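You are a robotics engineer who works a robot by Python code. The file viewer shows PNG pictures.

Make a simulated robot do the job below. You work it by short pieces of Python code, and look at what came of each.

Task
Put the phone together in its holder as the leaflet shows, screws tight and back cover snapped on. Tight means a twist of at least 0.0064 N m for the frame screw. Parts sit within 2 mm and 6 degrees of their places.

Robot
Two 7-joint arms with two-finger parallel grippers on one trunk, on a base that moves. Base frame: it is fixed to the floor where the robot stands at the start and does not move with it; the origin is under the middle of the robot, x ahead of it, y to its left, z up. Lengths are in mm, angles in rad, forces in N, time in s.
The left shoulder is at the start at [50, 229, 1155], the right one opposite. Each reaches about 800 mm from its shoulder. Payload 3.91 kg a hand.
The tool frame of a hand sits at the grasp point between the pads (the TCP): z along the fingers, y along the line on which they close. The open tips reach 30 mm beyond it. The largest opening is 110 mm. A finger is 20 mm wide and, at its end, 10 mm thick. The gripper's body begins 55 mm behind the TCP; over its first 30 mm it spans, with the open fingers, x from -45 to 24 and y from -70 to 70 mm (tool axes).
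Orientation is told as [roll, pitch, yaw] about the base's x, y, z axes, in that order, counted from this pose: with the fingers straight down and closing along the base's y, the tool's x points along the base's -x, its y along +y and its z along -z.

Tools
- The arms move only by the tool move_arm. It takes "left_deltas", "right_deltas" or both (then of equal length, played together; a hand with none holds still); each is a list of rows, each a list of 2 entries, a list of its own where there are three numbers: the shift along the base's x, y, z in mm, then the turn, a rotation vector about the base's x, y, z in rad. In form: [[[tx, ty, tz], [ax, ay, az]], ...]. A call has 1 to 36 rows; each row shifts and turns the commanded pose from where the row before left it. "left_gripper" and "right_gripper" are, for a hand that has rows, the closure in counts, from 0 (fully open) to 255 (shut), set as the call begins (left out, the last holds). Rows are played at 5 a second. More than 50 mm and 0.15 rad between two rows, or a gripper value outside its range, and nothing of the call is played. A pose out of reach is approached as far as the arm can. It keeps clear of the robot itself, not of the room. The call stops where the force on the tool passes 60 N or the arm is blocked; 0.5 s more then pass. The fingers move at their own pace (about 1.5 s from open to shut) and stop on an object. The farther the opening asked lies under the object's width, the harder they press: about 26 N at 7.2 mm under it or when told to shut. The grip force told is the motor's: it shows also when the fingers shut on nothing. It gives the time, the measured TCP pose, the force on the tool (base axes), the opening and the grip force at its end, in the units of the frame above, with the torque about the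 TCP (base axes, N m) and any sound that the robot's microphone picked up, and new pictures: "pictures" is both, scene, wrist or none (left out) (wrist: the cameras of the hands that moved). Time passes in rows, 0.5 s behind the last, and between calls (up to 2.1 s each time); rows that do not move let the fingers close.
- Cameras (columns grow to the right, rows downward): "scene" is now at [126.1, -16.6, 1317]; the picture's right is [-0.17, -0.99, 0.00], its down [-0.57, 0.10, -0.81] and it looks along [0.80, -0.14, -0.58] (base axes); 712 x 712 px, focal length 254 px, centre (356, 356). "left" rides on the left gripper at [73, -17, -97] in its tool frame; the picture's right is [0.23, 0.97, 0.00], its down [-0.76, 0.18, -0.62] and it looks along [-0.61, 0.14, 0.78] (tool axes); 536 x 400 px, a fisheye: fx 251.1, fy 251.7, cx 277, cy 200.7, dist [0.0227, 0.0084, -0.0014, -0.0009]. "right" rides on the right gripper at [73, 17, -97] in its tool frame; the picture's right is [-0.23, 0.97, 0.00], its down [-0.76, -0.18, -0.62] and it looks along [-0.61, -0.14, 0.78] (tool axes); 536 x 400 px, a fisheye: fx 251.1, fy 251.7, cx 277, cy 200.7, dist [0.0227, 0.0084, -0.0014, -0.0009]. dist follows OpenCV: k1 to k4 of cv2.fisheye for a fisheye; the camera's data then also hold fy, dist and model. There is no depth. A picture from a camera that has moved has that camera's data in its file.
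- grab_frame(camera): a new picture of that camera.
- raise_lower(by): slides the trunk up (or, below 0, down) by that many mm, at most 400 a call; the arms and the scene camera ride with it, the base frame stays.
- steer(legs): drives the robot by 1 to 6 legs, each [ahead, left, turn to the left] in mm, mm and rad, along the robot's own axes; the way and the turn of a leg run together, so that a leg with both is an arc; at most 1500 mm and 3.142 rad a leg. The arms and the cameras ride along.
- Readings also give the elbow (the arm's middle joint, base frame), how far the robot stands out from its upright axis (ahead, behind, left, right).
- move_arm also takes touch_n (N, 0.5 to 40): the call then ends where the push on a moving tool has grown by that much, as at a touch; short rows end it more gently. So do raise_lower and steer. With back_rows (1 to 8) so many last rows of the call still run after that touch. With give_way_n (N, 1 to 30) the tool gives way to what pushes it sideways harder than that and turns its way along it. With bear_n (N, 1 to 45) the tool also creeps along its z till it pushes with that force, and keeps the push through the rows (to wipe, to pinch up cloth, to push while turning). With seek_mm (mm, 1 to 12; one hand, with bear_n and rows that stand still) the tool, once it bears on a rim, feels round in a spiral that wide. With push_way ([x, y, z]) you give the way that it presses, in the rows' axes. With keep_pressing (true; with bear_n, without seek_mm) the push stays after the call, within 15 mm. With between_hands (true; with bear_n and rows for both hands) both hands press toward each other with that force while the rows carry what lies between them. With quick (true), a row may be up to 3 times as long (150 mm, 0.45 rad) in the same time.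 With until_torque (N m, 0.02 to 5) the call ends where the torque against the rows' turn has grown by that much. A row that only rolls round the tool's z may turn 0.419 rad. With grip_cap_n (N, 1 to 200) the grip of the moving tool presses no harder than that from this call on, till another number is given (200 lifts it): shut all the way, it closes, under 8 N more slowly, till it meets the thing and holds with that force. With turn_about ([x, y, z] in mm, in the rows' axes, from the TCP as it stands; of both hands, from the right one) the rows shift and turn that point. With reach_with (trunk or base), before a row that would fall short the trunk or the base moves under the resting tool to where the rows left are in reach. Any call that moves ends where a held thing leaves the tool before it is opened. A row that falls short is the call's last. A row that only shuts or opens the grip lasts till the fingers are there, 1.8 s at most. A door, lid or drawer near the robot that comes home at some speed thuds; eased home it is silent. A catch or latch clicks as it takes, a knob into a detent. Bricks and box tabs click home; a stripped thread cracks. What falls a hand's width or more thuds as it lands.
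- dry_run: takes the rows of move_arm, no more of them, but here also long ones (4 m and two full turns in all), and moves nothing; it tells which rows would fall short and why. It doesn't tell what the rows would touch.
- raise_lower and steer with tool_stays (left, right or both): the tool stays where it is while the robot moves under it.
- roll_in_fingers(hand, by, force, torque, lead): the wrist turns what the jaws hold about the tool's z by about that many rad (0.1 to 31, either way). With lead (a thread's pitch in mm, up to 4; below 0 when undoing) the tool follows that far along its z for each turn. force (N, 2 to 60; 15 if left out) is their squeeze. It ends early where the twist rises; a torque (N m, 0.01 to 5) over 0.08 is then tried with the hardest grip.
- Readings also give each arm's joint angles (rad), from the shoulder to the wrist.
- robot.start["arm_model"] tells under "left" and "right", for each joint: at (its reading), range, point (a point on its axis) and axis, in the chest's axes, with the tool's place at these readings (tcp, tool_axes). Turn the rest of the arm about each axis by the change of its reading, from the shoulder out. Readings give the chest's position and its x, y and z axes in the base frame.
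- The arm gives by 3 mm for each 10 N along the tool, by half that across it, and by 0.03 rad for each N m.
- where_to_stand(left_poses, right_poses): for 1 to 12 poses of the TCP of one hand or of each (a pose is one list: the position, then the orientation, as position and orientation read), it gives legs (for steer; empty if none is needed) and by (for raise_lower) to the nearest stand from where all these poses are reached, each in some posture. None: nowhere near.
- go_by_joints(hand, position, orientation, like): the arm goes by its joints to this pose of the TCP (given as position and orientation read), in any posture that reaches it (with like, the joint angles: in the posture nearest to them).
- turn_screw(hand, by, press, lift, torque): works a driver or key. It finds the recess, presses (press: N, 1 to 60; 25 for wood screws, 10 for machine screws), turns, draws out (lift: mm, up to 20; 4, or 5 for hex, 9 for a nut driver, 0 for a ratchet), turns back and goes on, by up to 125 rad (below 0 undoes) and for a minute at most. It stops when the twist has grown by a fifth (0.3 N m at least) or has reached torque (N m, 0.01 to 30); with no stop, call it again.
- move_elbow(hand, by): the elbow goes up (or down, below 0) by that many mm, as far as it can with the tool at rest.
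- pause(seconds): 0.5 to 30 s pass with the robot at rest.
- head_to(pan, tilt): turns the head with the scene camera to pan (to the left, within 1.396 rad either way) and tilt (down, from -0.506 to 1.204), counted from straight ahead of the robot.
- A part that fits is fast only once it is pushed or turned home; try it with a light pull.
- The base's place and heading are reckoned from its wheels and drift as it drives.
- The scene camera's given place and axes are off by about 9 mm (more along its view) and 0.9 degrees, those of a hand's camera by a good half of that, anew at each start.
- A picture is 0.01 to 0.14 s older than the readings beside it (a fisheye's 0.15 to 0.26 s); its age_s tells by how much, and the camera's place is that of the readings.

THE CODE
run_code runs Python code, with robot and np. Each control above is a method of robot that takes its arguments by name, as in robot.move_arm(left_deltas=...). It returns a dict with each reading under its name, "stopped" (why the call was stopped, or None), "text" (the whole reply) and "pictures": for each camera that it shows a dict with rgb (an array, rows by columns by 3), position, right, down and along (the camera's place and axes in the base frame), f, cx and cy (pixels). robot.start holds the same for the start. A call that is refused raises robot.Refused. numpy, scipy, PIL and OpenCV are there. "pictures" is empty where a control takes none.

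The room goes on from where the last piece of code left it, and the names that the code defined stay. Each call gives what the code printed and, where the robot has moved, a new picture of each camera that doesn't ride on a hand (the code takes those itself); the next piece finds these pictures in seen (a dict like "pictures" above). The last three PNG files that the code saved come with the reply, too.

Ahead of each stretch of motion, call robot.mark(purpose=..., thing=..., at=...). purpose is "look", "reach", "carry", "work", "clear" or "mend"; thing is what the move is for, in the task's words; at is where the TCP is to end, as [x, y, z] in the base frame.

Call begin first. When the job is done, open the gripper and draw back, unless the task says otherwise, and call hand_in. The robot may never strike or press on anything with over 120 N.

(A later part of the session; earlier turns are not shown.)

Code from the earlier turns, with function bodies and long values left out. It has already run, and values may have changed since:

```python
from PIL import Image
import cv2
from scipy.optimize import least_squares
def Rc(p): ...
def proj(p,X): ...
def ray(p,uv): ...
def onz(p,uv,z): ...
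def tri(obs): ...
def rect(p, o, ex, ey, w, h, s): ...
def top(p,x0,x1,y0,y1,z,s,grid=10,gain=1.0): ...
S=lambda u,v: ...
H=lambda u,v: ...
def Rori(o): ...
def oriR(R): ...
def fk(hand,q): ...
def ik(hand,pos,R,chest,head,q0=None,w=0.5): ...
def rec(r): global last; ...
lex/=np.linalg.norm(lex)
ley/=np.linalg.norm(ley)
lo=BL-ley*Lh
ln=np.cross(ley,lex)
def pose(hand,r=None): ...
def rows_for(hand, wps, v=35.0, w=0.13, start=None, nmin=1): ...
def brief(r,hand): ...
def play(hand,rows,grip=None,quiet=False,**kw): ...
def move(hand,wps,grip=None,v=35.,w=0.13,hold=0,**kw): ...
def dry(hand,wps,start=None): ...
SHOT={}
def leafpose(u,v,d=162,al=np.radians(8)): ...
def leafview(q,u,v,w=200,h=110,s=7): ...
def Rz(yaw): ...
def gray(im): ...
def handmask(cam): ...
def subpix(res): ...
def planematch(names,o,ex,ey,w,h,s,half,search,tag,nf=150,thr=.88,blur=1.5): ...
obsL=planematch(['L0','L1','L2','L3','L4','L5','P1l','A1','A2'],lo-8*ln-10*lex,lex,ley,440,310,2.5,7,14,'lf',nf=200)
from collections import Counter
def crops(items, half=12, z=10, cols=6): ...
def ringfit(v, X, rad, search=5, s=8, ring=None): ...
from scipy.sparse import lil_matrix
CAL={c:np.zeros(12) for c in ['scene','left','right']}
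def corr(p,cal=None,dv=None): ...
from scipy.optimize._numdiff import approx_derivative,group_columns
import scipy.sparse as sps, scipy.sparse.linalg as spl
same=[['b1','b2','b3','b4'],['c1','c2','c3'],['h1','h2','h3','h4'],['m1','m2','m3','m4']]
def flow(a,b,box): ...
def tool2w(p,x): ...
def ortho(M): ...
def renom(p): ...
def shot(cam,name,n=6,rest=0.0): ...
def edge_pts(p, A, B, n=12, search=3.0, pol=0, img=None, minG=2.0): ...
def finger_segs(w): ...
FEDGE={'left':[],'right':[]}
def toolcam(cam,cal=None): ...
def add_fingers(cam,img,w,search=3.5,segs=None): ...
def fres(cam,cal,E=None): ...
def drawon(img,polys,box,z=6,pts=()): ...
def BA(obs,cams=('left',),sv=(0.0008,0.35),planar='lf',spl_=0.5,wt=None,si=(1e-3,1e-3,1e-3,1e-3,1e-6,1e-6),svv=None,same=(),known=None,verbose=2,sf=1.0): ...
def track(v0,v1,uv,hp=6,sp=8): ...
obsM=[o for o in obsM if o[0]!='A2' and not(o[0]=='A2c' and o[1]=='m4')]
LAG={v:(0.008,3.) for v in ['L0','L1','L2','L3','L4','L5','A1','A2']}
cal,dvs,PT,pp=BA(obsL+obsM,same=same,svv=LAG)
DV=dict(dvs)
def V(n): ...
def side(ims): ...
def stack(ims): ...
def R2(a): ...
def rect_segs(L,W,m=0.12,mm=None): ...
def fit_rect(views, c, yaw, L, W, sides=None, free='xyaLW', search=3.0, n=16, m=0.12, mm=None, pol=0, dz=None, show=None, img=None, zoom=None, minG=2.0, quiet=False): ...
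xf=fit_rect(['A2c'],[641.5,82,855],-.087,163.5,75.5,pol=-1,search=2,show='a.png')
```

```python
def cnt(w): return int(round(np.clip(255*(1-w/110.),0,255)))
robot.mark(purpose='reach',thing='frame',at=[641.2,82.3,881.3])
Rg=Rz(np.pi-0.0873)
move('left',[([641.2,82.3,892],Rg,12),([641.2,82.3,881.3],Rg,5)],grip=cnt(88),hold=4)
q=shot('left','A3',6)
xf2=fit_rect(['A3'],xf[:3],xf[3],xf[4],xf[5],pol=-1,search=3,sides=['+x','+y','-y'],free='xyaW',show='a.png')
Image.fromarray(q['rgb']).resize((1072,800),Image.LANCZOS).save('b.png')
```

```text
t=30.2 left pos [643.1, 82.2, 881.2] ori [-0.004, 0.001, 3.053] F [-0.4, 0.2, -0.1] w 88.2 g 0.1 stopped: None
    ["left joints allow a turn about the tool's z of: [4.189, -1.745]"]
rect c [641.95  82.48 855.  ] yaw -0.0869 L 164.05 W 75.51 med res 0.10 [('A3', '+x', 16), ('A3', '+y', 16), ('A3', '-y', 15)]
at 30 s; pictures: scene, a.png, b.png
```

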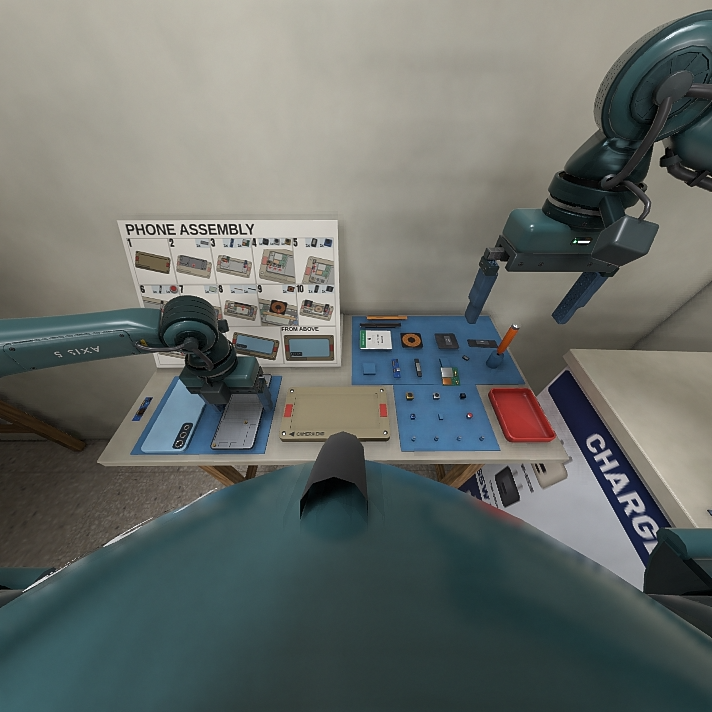

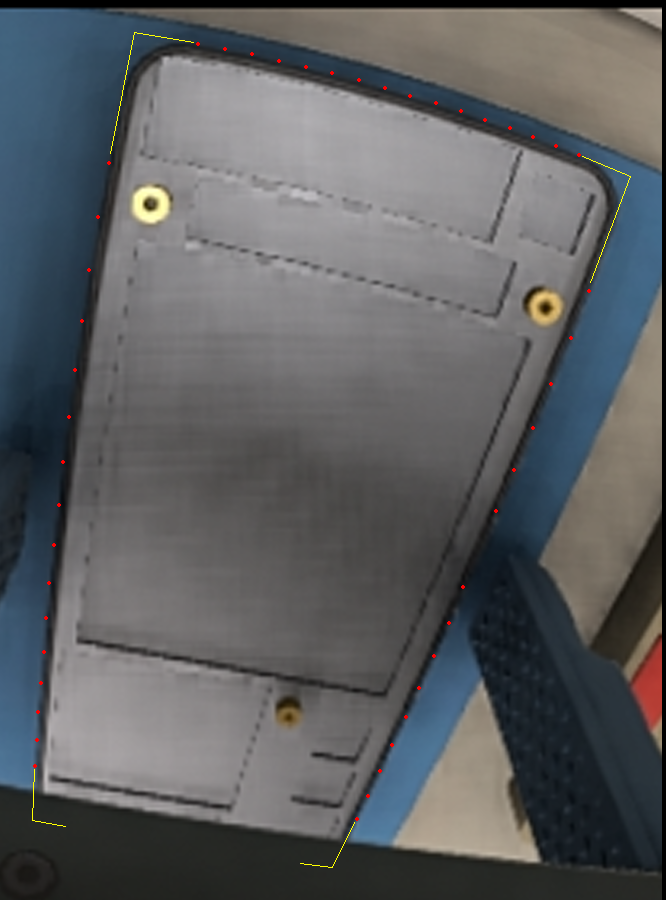

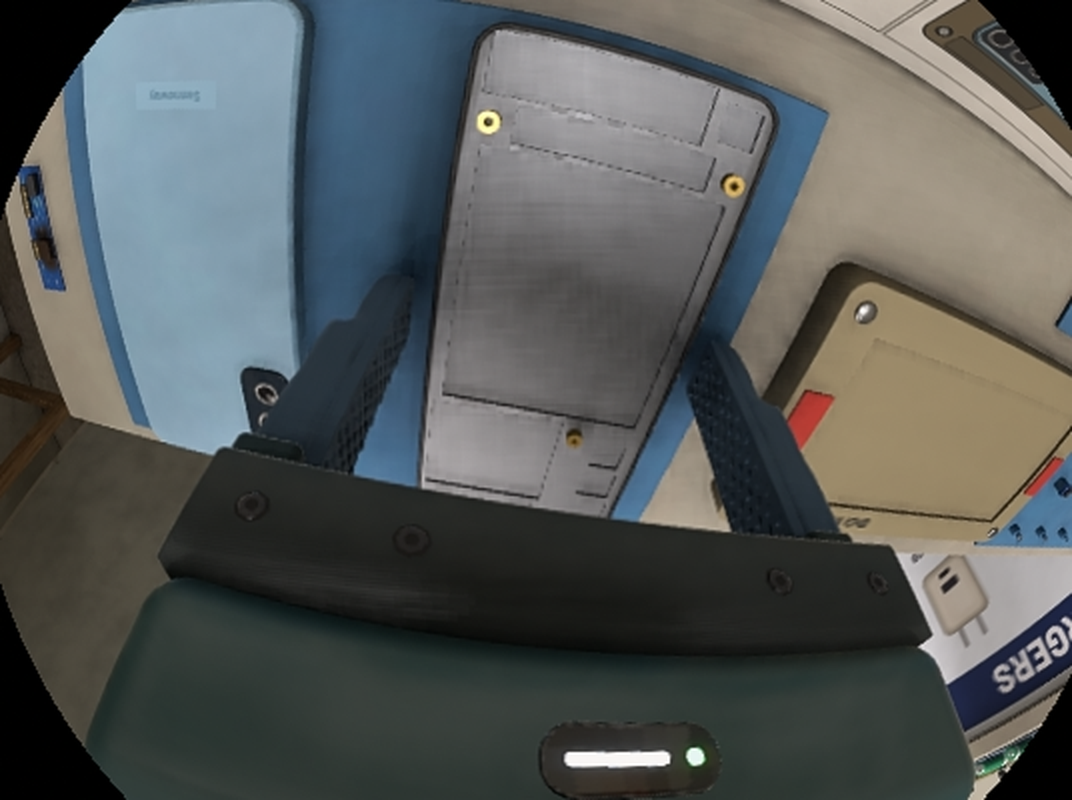

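```python
new=[('A3',k,ringfit('A3',PT[k],r_,search=2)) for k,r_ in [('b1',4),('b2',4),('b3',4),('h1',5.5),('c1',6)]]+[('A3','m1',np.array(H(829,113))),('A3','t1',np.array(H(69,415)))]
new+=[('A2c',k,ringfit('A2c',PT[k],4,search=2)) for k in['b1','b2']]
crops(new+[o for o in obsM if o[0]=='A2c'],half=10,z=9,cols=8).save('a.png')
```

```text
at 30 s; pictures: a.png
```

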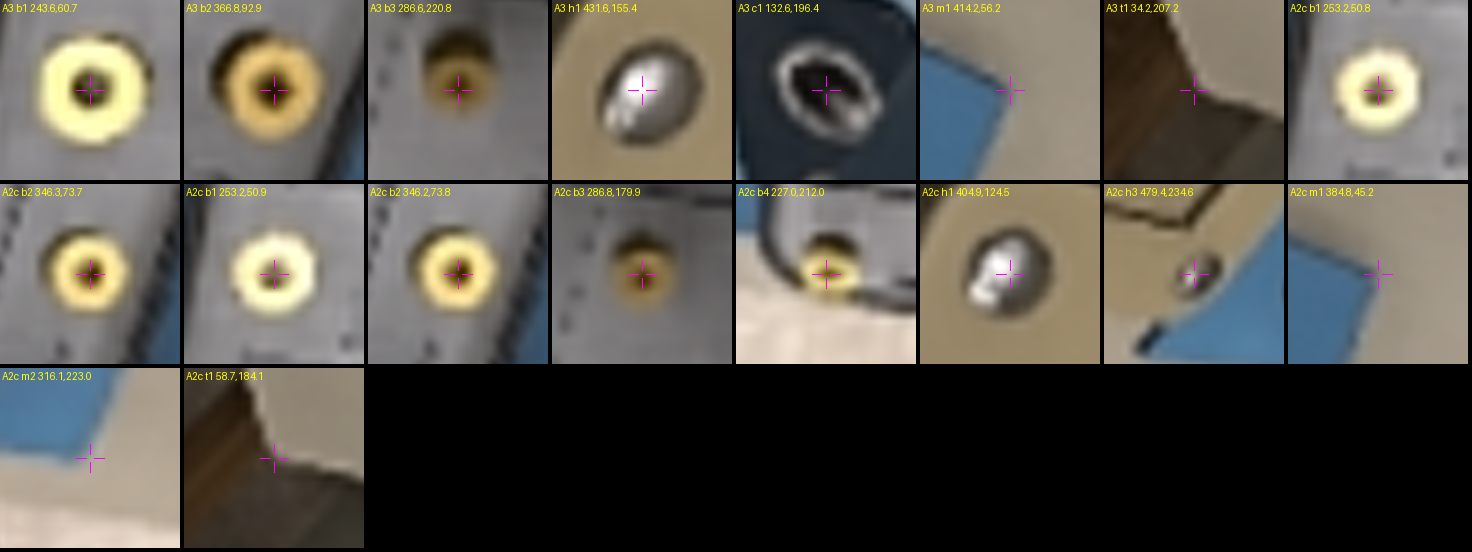

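```python
adj={'h1':(1.,.4),'b3':(0,-.2),'t1':(.4,.4),'c1':(.2,0)}
obsM+=[(v,k,uv+np.array(adj.get(k,(0,0)))) for v,k,uv in new if v=='A3']
DV={}
cal,dvs,PT,pp=BA(obsL+obsM,same=same,svv=LAG)
print('--- without fingers'); _=BA(obsL+obsM,same=same,svv=LAG,sf=100)
for z in (857,855,853,851):
    print(z,[np.linalg.norm(np.subtract(*[onz(V(v),[o[2] for o in obsM if o[0]==v and o[1]==k][0],z) for k in ('b1','b3')])).round(2) for v in ('A2c','A3','P1l')],[np.linalg.norm(np.subtract(*[onz(V(v),[o[2] for o in obsM if o[0]==v and o[1]==k][0],z) for k in ('b1','b2')])).round(2) for v in ('A2c','A3','P1l')])
```

```text
cost 127 prior 62
left rot mrad [10.14  3.92 -0.23] t [-2.   0.1 -0.2] sd [1.83 2.03 1.58] [0.35 0.36 0.32] finger rms 0.35156395498872584
A1 22 med/max err 0.08 0.23 lf177 [-0.57  3.95  7.74] [-1.69 -1.32 -1.  ]
A2 4 med/max err 0.26 0.34 lf201 [-2.09  2.64 -1.89] [2.04 0.63 1.95]
A2c 7 med/max err 0.20 0.26 b2 [ 0.51 -0.29 -0.14] [-0.11 -0.56 -0.39]
A3 7 med/max err 0.13 0.25 h1 [-0.22  0.1   0.15] [-0.06  0.43  0.21]
L0 130 med/max err 0.09 0.31 lf193 [39.79  9.22 10.29] [-2.3   9.53 -3.5 ]
L1 101 med/max err 0.07 0.21 lf28 [-2.77 -0.04 -3.4 ] [-0.62 -0.57 -2.11]
L2 95 med/max err 0.06 0.25 lf158 [-2.28  1.24 -3.94] [ 1.28 -3.03 -3.02]
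L3 103 med/max err 0.08 0.37 lf163 [-2.22  2.35 -3.06] [ 0.41 -0.12 -2.5 ]
L4 85 med/max err 0.07 0.30 lf56 [-1.25 -1.23 -5.09] [ 0.59 -1.58 -2.92]
L5 54 med/max err 0.07 0.25 lf186 [-0.31 -1.89 -4.83] [-0.73 -2.33 -3.43]
P1l 158 med/max err 0.10 9.37 lf199 [-0.29 -0.11 -0.11] [-0.12 -0.02  0.06]
b1 [701.28 107.8  856.58] [0.32 0.32 0.78]
b2 [695.99  46.14 856.58] [0.32 0.34 0.78]
b3 [607.01  72.15 856.58] [0.55 0.31 0.78]
b4 [567.29 119.28 856.58] [0.7  0.4  0.79]
c1 [608.49 180.81 852.49] [0.62 0.54 0.9 ]
c2 [594.1  182.14 852.49] [0.65 0.56 0.91]
c3 [577.7  183.59 852.49] [0.71 0.58 0.91]
h1 [669.47 -10.1  854.58] [0.4  0.52 0.83]
m1 [722.03  17.46 840.08] [0.33 0.49 0.99]
m3 [569.84 271.64 840.08] [0.83 0.88 1.  ]
m4 [742.94 256.01 840.09] [0.69 0.84 1.  ]
t1 [565.63 322.96 840.71] [1.16 1.47 1.31]
--- without fingers
cost 117 prior 56
left rot mrad [8.88 5.12 0.31] t [-2.64  1.2  -2.4 ] sd [2.61 2.3  2.7 ] [0.57 1.29 1.04] finger rms 1.4799506901796666
A1 22 med/max err 0.08 0.22 lf177 [0.66 3.74 7.35] [-1.34 -0.64 -0.4 ]
A2 4 med/max err 0.26 0.34 lf201 [-2.27  2.24 -2.13] [1.8  0.6  2.17]
A2c 7 med/max err 0.22 0.24 b3 [ 0.48 -0.25 -0.15] [-0.05 -0.52 -0.36]
A3 7 med/max err 0.12 0.25 h1 [-0.24  0.18  0.16] [0.03 0.45 0.35]
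L0 130 med/max err 0.09 0.31 lf193 [39.09  8.04 11.32] [-2.22 10.09 -1.49]
L1 101 med/max err 0.07 0.22 lf28 [-3.67 -1.25 -2.38] [-0.63  0.18 -0.08]
L2 95 med/max err 0.06 0.24 lf158 [-3.23  0.1  -2.89] [ 1.54 -2.   -0.96]
L3 103 med/max err 0.08 0.38 lf163 [-2.98  1.23 -2.02] [ 0.81  0.73 -0.42]
L4 85 med/max err 0.07 0.30 lf56 [-2.1  -2.23 -4.05] [ 1.3  -0.44 -0.86]
L5 54 med/max err 0.06 0.24 lf186 [-1.26 -2.12 -3.67] [-0.03 -1.42 -1.34]
P1l 158 med/max err 0.10 9.42 lf199 [-0.33  0.07 -0.03] [-0.02 -0.01  0.04]
b1 [701.41 108.23 858.57] [0.53 0.44 1.53]
b2 [696.13  46.38 858.57] [0.49 0.38 1.54]
b3 [606.83  72.43 858.58] [0.67 0.49 1.53]
b4 [567.05 119.68 858.57] [0.82 0.66 1.54]
c1 [608.35 181.38 854.43] [0.79 0.77 1.61]
c2 [593.91 182.68 854.43] [0.81 0.8  1.62]
c3 [577.47 184.13 854.43] [0.87 0.84 1.62]
h1 [669.55 -10.   856.74] [0.55 0.54 1.58]
m1 [722.24  17.65 842.14] [0.45 0.5  1.66]
m3 [569.61 272.29 842.13] [1.05 1.12 1.67]
m4 [742.99 256.66 842.14] [0.97 0.92 1.67]
t1 [565.19 324.1  842.36] [1.39 1.91 1.92]
857 [np.float64(100.31), np.float64(100.52), np.float64(101.21)] [np.float64(61.89), np.float64(61.6), np.float64(61.25)]
855 [np.float64(101.51), np.float64(102.17), np.float64(101.69)] [np.float64(62.63), np.float64(62.61), np.float64(61.54)]
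853 [np.float64(102.71), np.float64(103.83), np.float64(102.17)] [np.float64(63.37), np.float64(63.63), np.float64(61.83)]
851 [np.float64(103.91), np.float64(105.48), np.float64(102.65)] [np.float64(64.11), np.float64(64.64), np.float64(62.12)]
at 30 s; pictures: none, as the robot has not moved
```

```python
CAL['left']=cal['left']; DV=dict(dvs)
Z=[[0,0,0],[0,0,0]]
r=play('left',[Z]*4,grip=cnt(62))
q=shot('left','A4',6)
xf3=fit_rect(['A4'],xf2[:3],xf2[3],xf2[4],xf2[5],pol=-1,search=3,sides=['+x','+y','-y'],free='xyaW',show='a.png')
print(SHOT['A4']['tcp'])
# holder pocket from the views so far
stack([top(V(n),565,685,-205,10,854.3,5.5,grid=10) for n in['A3']]).save('b.png')
```

```text
t=31.4 left pos [643.1, 82.1, 881.2] ori [-0.004, 0.001, 3.053] F [-0.4, -0.5, 0.6] w 76.3 g 26.2 stopped: None
    ["left joints allow a turn about the tool's z of: [4.189, -1.745]"]
rect c [641.89  82.57 855.  ] yaw -0.0863 L 164.05 W 75.38 med res 0.08 [('A4', '+x', 16), ('A4', '+y', 15), ('A4', '-y', 13)]
[643.1  82.1 881.2]
at 31 s; pictures: scene, a.png, b.png
```

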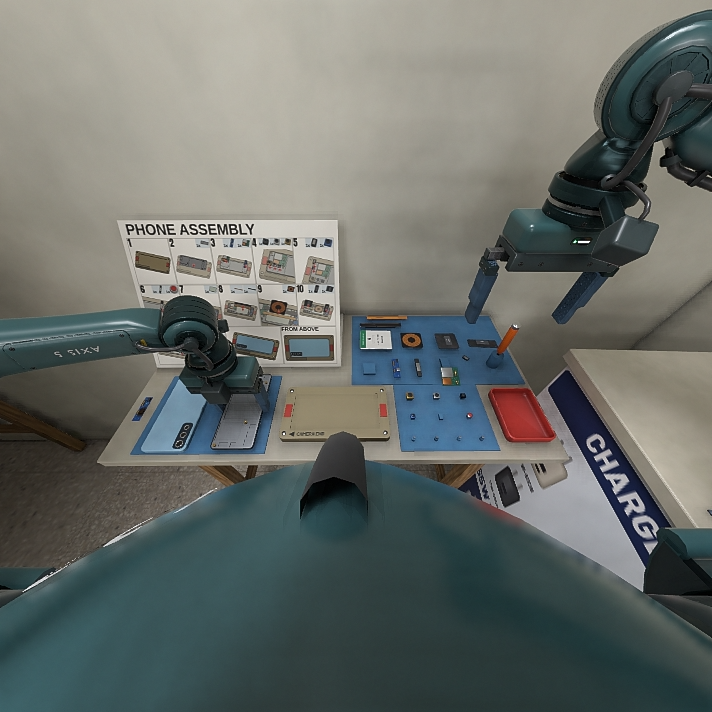

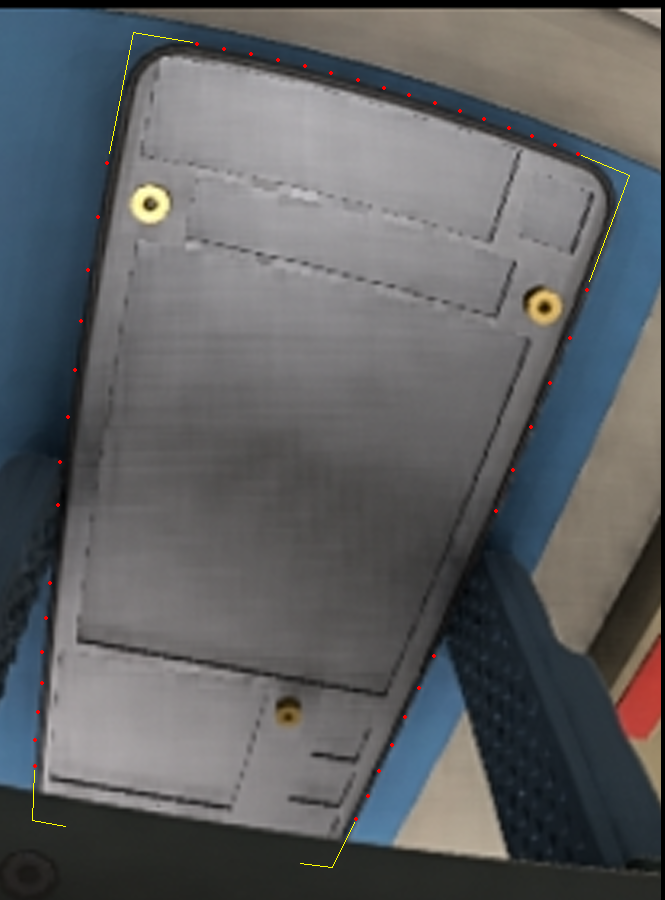

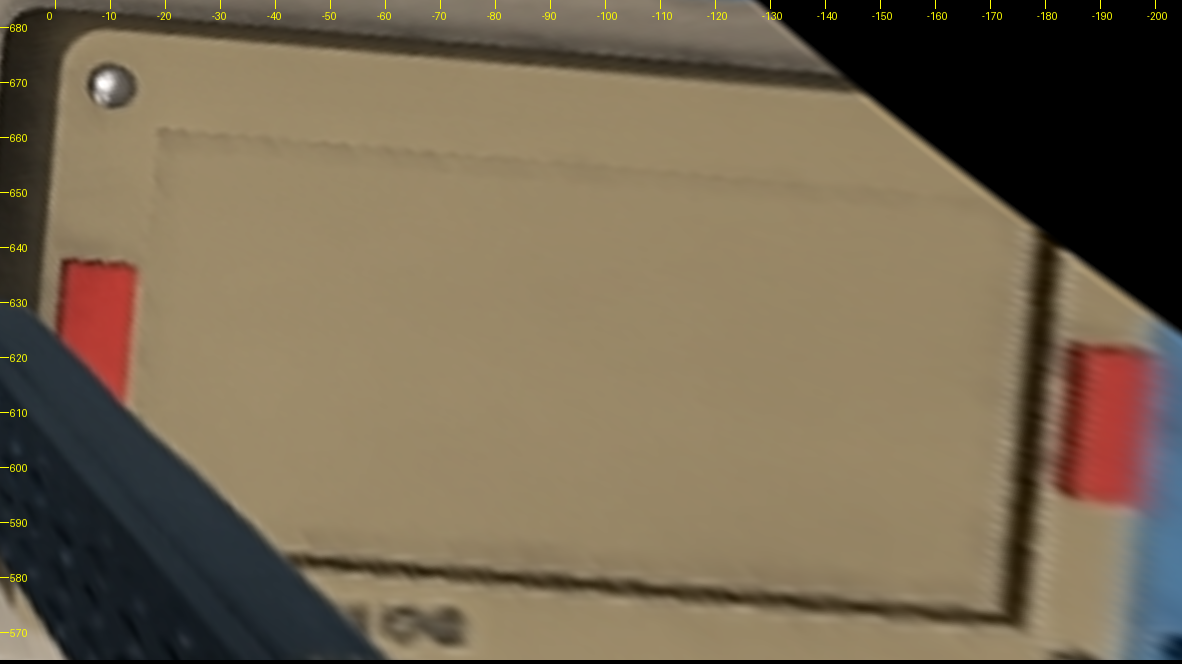

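```python
xh=fit_rect(['A2c','A3','P1l'],[615.5,-97.5,854],-.087,111,203,sides={'A2c':['+x','+y'],'A3':['+x','+y'],'P1l':['+x']},free='xya',pol=1,search=3,m=.1,show='a.png')
# pocket walls (top edge of the dark walls)
for v in['A2c','A3']:
    xp=fit_rect([v],[615.5,-97.5,854],-.087,77.5,165,sides=['-x','-y'],free='xya',pol=-1,search=2.5,m=.1)
    print(v,'near edge/ right edge pts',xp[:3]+R2(xp[3])@[-38.75,0,0],xp[:3]+R2(xp[3])@[0,-82.5,0])
from PIL import ImageOps
I=top(V('A3'),565,685,-205,10,854.0,5.5,grid=10); a=np.array(I).astype(float); Image.fromarray(np.clip((a-[150,133,100])*5+128,0,255).astype(np.uint8)).save('b.png')
I=top(V('A2c'),555,685,-205,10,854.0,5.5,grid=10); a=np.array(I).astype(float); Image.fromarray(np.clip((a-[150,133,100])*5+128,0,255).astype(np.uint8)).save('c.png')
```

```text
rect c [616.26 -98.13 854.  ] yaw -0.0872 L 111.00 W 203.00 med res 0.10 [('A2c', '+x', 16), ('A2c', '+y', 12), ('A3', '+x', 11), ('A3', '+y', 9), ('P1l', '+x', 16)]
rect c [615.11 -99.5  854.  ] yaw -0.0849 L 77.50 W 165.00 med res 0.08 [('A2c', '-x', 12), ('A2c', '-y', 16)]
A2c near edge/ right edge pts [576.5  -96.21 854.  ] [ 608.11 -181.7   854.  ]
rect c [615.86 -98.3  854.  ] yaw -0.0849 L 77.50 W 165.00 med res 0.08 [('A3', '-x', 14), ('A3', '-y', 14)]
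A3 near edge/ right edge pts [577.25 -95.02 854.  ] [ 608.86 -180.5   854.  ]
at 31 s; pictures: a.png, b.png, c.png
```

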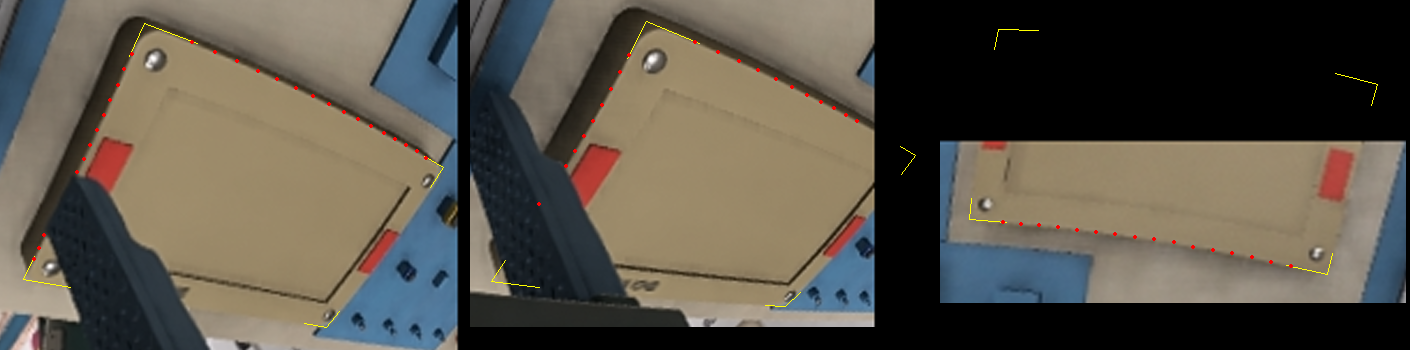

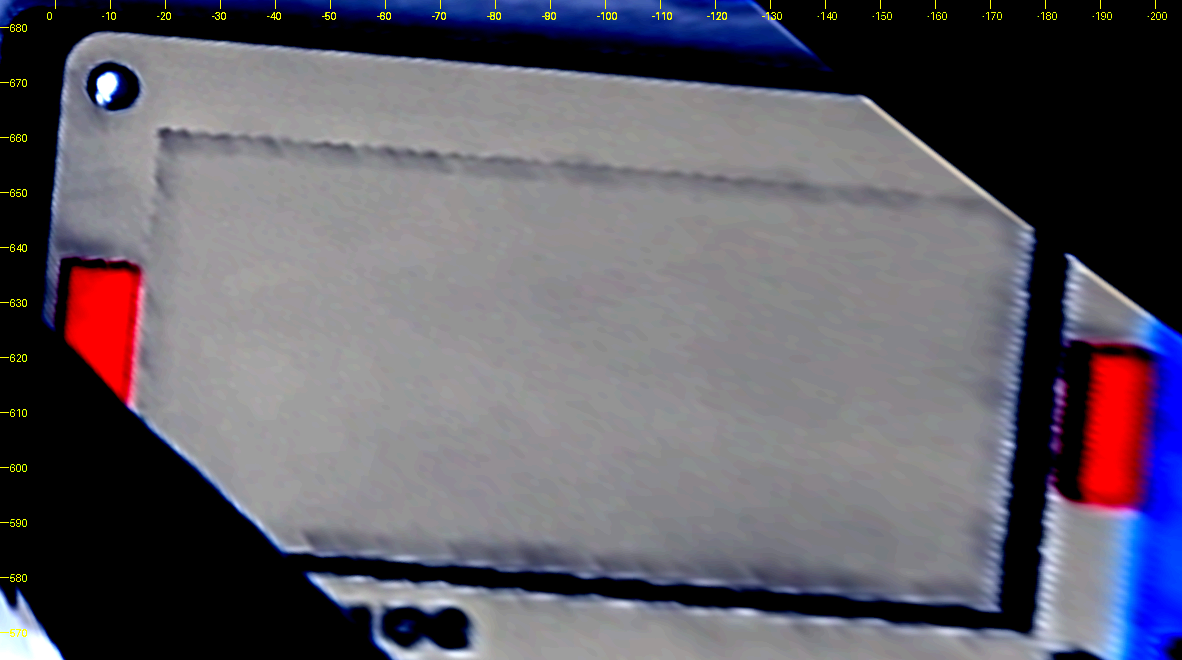

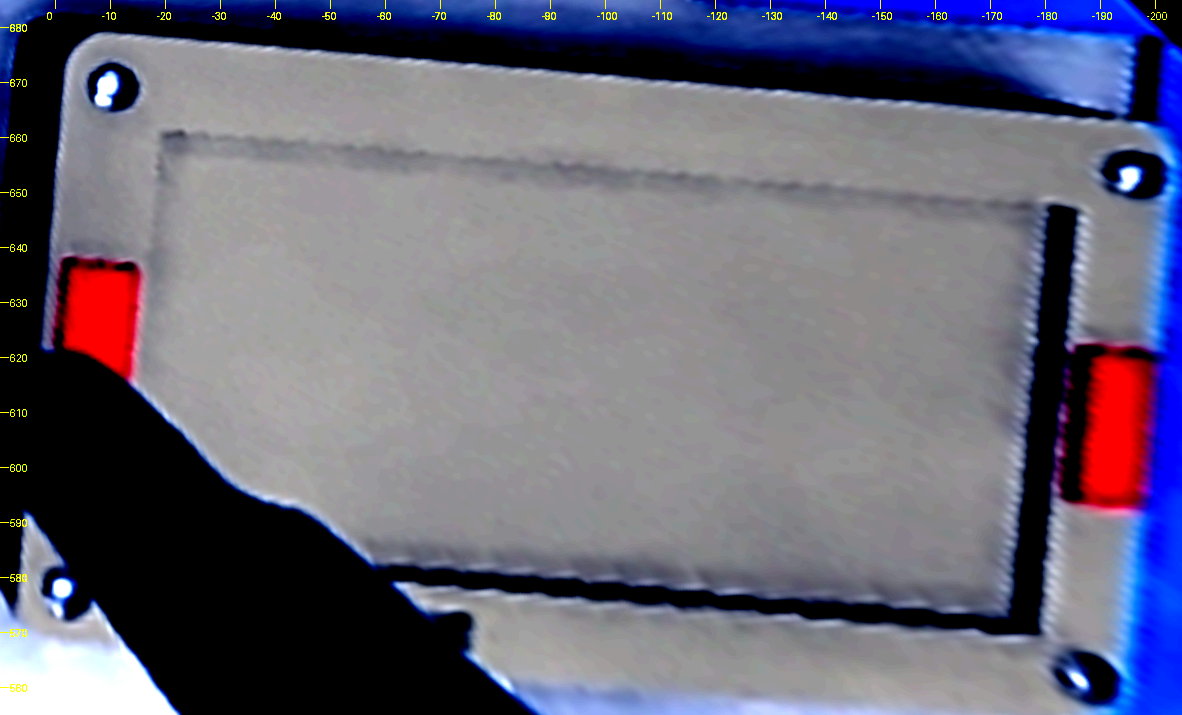

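```python
def held(view,x):
    # part pose (centre, yaw) in the tool frame of a view
    p=SHOT[view]; return p['R'].T@(np.array(x[:3])-p['tcp']),p['R'].T@R2(x[3])
FH=held('A4',xf3)
def tcp_for(hd,c,yaw):
    R=R2(yaw)@hd[1].T; return np.array(c,float)-R@hd[0],R
p,R=tcp_for(FH,[615.7,-98.4,855+10],-.086-np.pi/2); print(p,oriR(R))
robot.mark(purpose='carry',thing='frame',at=list(p-[0,0,7]))
p0,R_=pose('left')
Rm=Rz(2.75)
move('left',[(p0+[0,0,10],R_,5),(p0+[-3,-25,28],Rm,15),(p+[0,0,14],R,18),(p,R,6)],hold=4)
q=shot('left','A5',6)
Image.fromarray(q['rgb']).resize((1072,800),Image.LANCZOS).save('a.png')
top(q,550,685,-215,-20,854,7,grid=10).save('b.png')
```

```text
[615.23 -99.61 891.2 ] [-0.    0.    1.48]
t=35.9 left pos [613.9, -101.1, 890.0] ori [-0.002, -0.003, 1.482] F [0.0, -0.2, -0.4] w 76.3 g 26.0 stopped: None
    ["left joints allow a turn about the tool's z of: [2.967, -2.967]"]
at 36 s; pictures: scene, a.png, b.png
```

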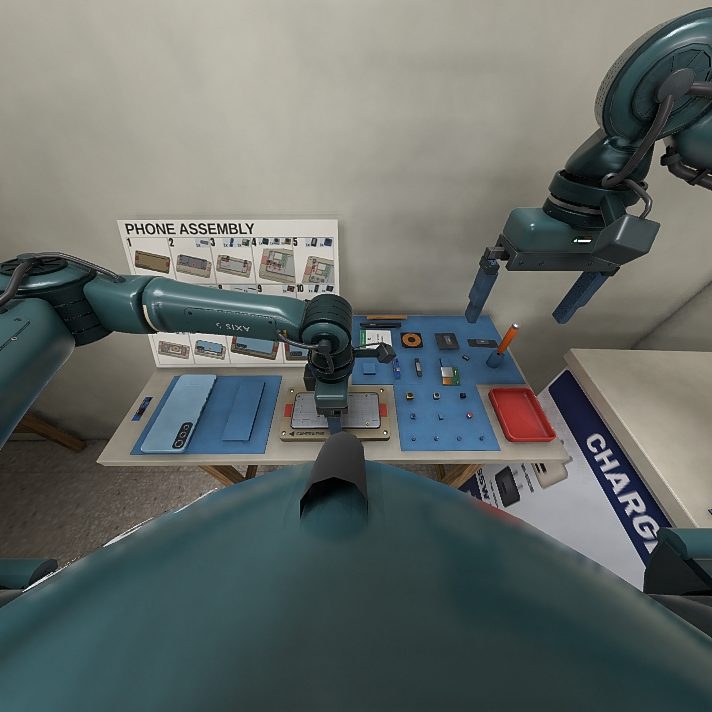

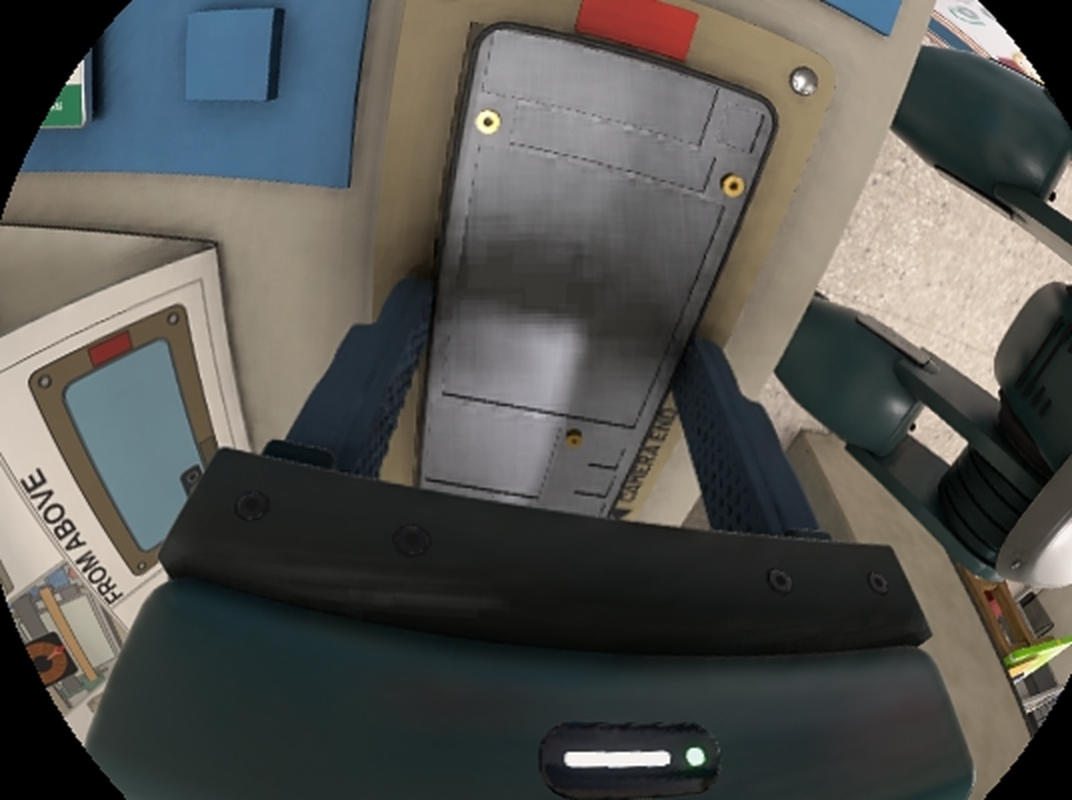

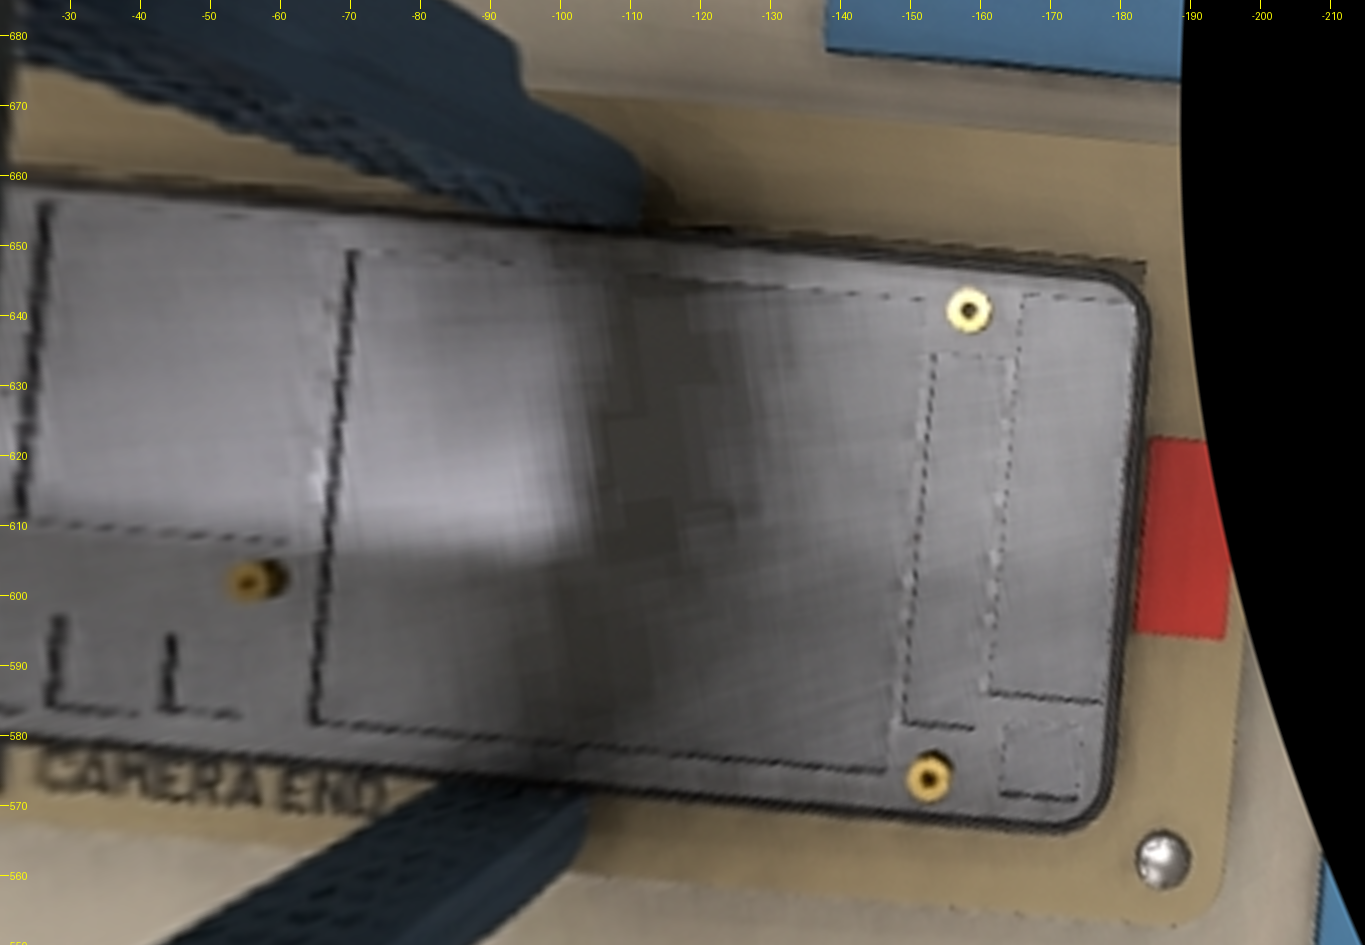

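```python
def inhand(view,hd):
    p=SHOT[view]; c=p['tcp']+p['R']@hd[0]; R=p['R']@hd[1]; return c,np.arctan2(R[1,0],R[0,0])
c,a=inhand('A5',FH); print(c,a+np.pi/2)
x5=fit_rect(['A5'],c,a,xf3[4],xf3[5],pol=-1,search=1.5,sides=['+x','-y'],free='xya')
PC=np.array([616.0,-97.9]); PYAW=-0.085
p,R=tcp_for(FH,[*PC,855+7.0],PYAW-np.pi/2); print(p)
move('left',[(p,R,1.5)],hold=3)
q=shot('left','A6',6)
print(inhand('A6',FH))
top(q,550,685,-215,-20,854,7,grid=10).save('b.png')
```

```text
[614.33 -99.78 863.8 ] -0.08647237842680044
rect c [614.17 -99.7  863.8 ] yaw -1.6567 L 164.05 W 75.38 med res 0.10 [('A5', '+x', 14), ('A5', '-y', 15)]
[615.53 -99.11 888.2 ]
t=37.2 left pos [616.7, -98.4, 889.4] ori [-0.002, -0.003, 1.482] F [-0.1, -0.4, -1.1] w 76.3 g 26.2 stopped: None
    ["left joints allow a turn about the tool's z of: [2.967, -2.967]"]
(array([617.13, -97.08, 863.2 ]), np.float64(-1.657268705221697))
at 37 s; pictures: scene, b.png
```

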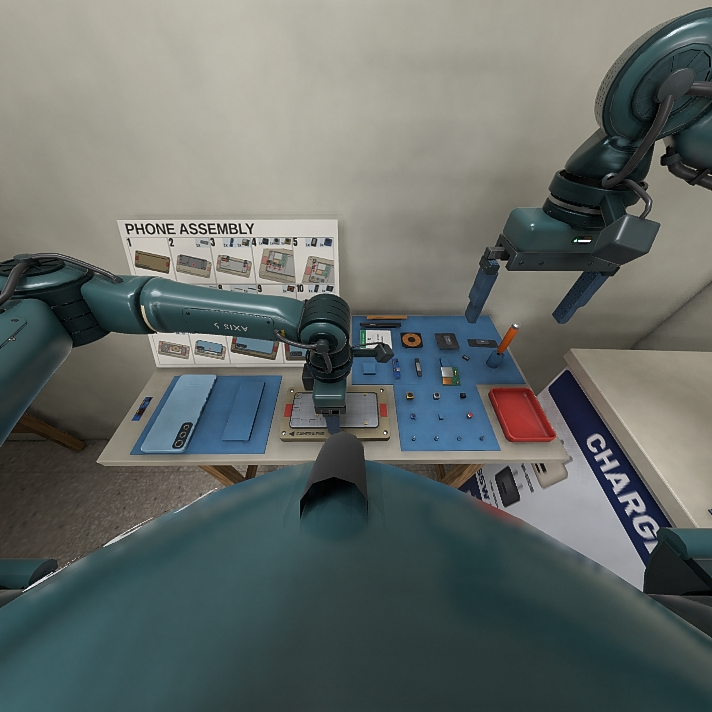

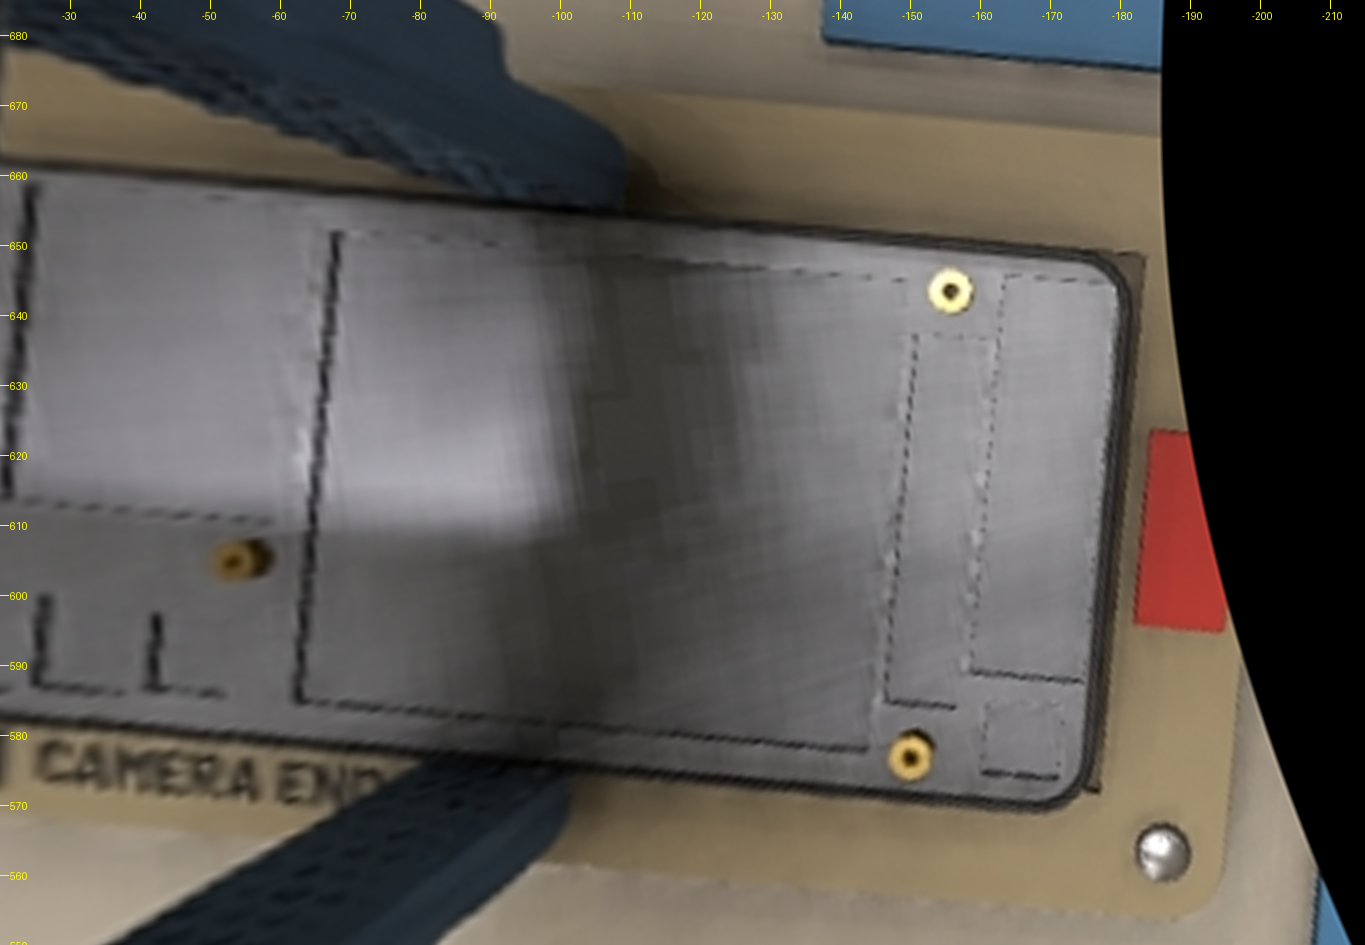

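```python
def d(x=0,y=0,z=0,a=0): return [[float(x),float(y),float(z)],[0,0,float(a)]]
r=play('left',[d(.45,-.85,-.5),Z]+[d(z=-1)]*9,touch_n=4)
r=rec(robot.pause(seconds=0.5)); brief(r,'left'); print(r['left_moment'])
q=shot('left','A7',6)
print(inhand('A7',FH))
top(q,550,685,-215,-20,854,7,grid=10).save('b.png')
```

```text
t=39.3 left pos [615.6, -99.1, 887.5] ori [-0.002, -0.001, 1.482] F [0.7, -0.6, 0.0] w 76.3 g 25.9 stopped: stopped in row 8 (left hand): the force on the tool changed by as much as was asked; the commanded pose now lies on the row's line, as far along as the tool got
    ["left joints allow a turn about the tool's z of: [2.967, -3.142]", "stopped in row 8 (left hand): the force on the tool changed by as much as was asked; the commanded pose now lies on the row's line, as far along as the tool got"]
t=39.8 left pos [617.2, -98.9, 885.9] ori [-0.002, -0.001, 1.482] F [0.1, -0.9, 0.6] w 76.3 g 26.3 stopped: None
[0.0, 0.04, 0.01]
(array([617.62, -97.63, 859.7 ]), np.float64(-1.657268719186954))
at 40 s; pictures: scene, b.png
```

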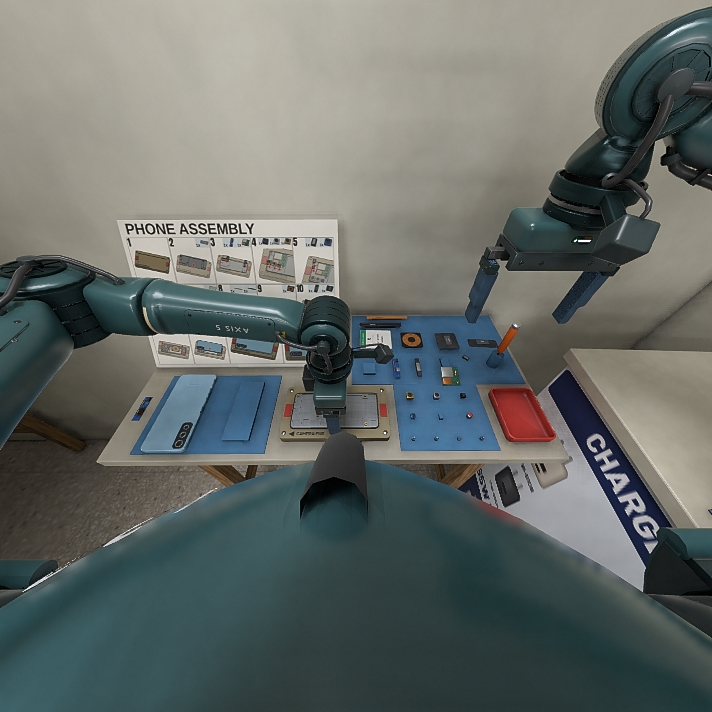

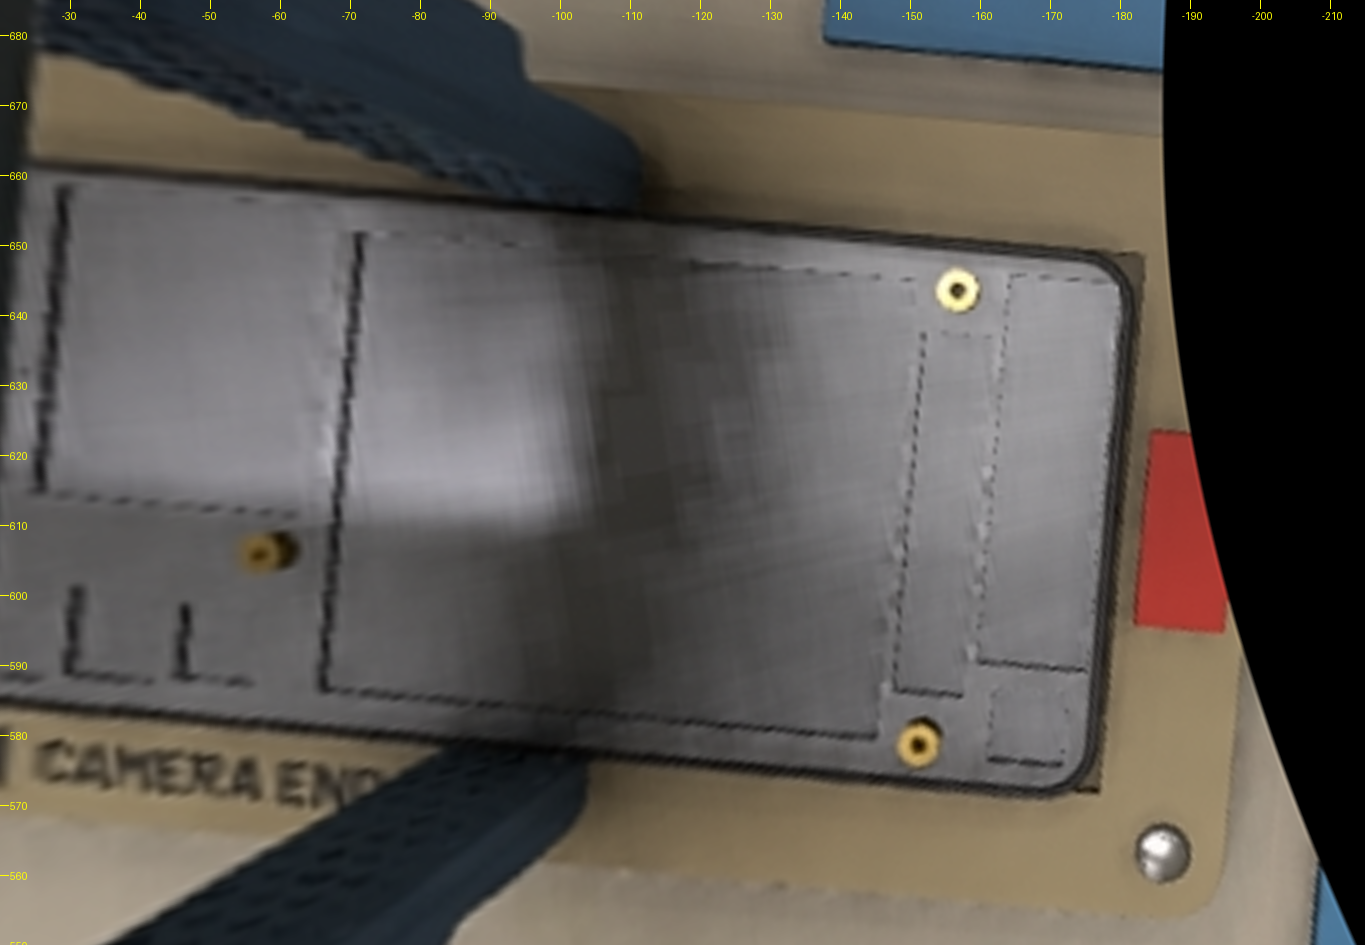

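```python
r=play('left',[d(z=-.6)]*3+[Z]*4); print(r['left_moment'])
q=shot('left','A8',6)
for a_,b_ in [('A4','A6'),('A6','A7'),('A7','A8')]:
    print(a_,b_,[np.round(track(a_,b_,uv,hp=7,sp=5)-uv,2) for uv in np.array([(243.6,60.7),(366.8,92.9),(286.6,220.5)])],'holder',[np.round(track(a_,b_,uv,hp=8,sp=10)-uv,2) for uv in np.array([(405,38),(345,25),(107,122),(85,158)])])
top(q,550,685,-215,-20,854,7,grid=10).save('b.png')
```

```text
t=41.2 left pos [616.9, -98.7, 886.2] ori [-0.009, 0.003, 1.481] F [1.6, -1.7, 3.5] w 76.3 g 25.8 stopped: None
    ["left joints allow a turn about the tool's z of: [2.967, -3.142]"]
[0.13, 0.09, -0.03]
A4 A6 [array([-0.  ,  0.04]), array([0.04, 0.  ]), array([-0.29,  0.17])] holder [array([ 10, -10]), array([10,  7]), array([-4.86,  3.47]), array([ 7.95, -6.73])]
A6 A7 [array([ 0.01, -0.01]), array([0.03, 0.03]), array([ 0.05, -0.1 ])] holder [array([3.37, 1.7 ]), array([1.94, 1.24]), array([-1.98,  2.71]), array([-2.1 ,  3.19])]
A7 A8 [array([ 0.03, -0.1 ]), array([-0.09, -0.14]), array([-0.01,  0.07])] holder [array([-0.15, -0.39]), array([ 0.46, -0.32]), array([ 0.91, -0.83]), array([ 0.84, -1.13])]
at 41 s; pictures: scene, b.png
```

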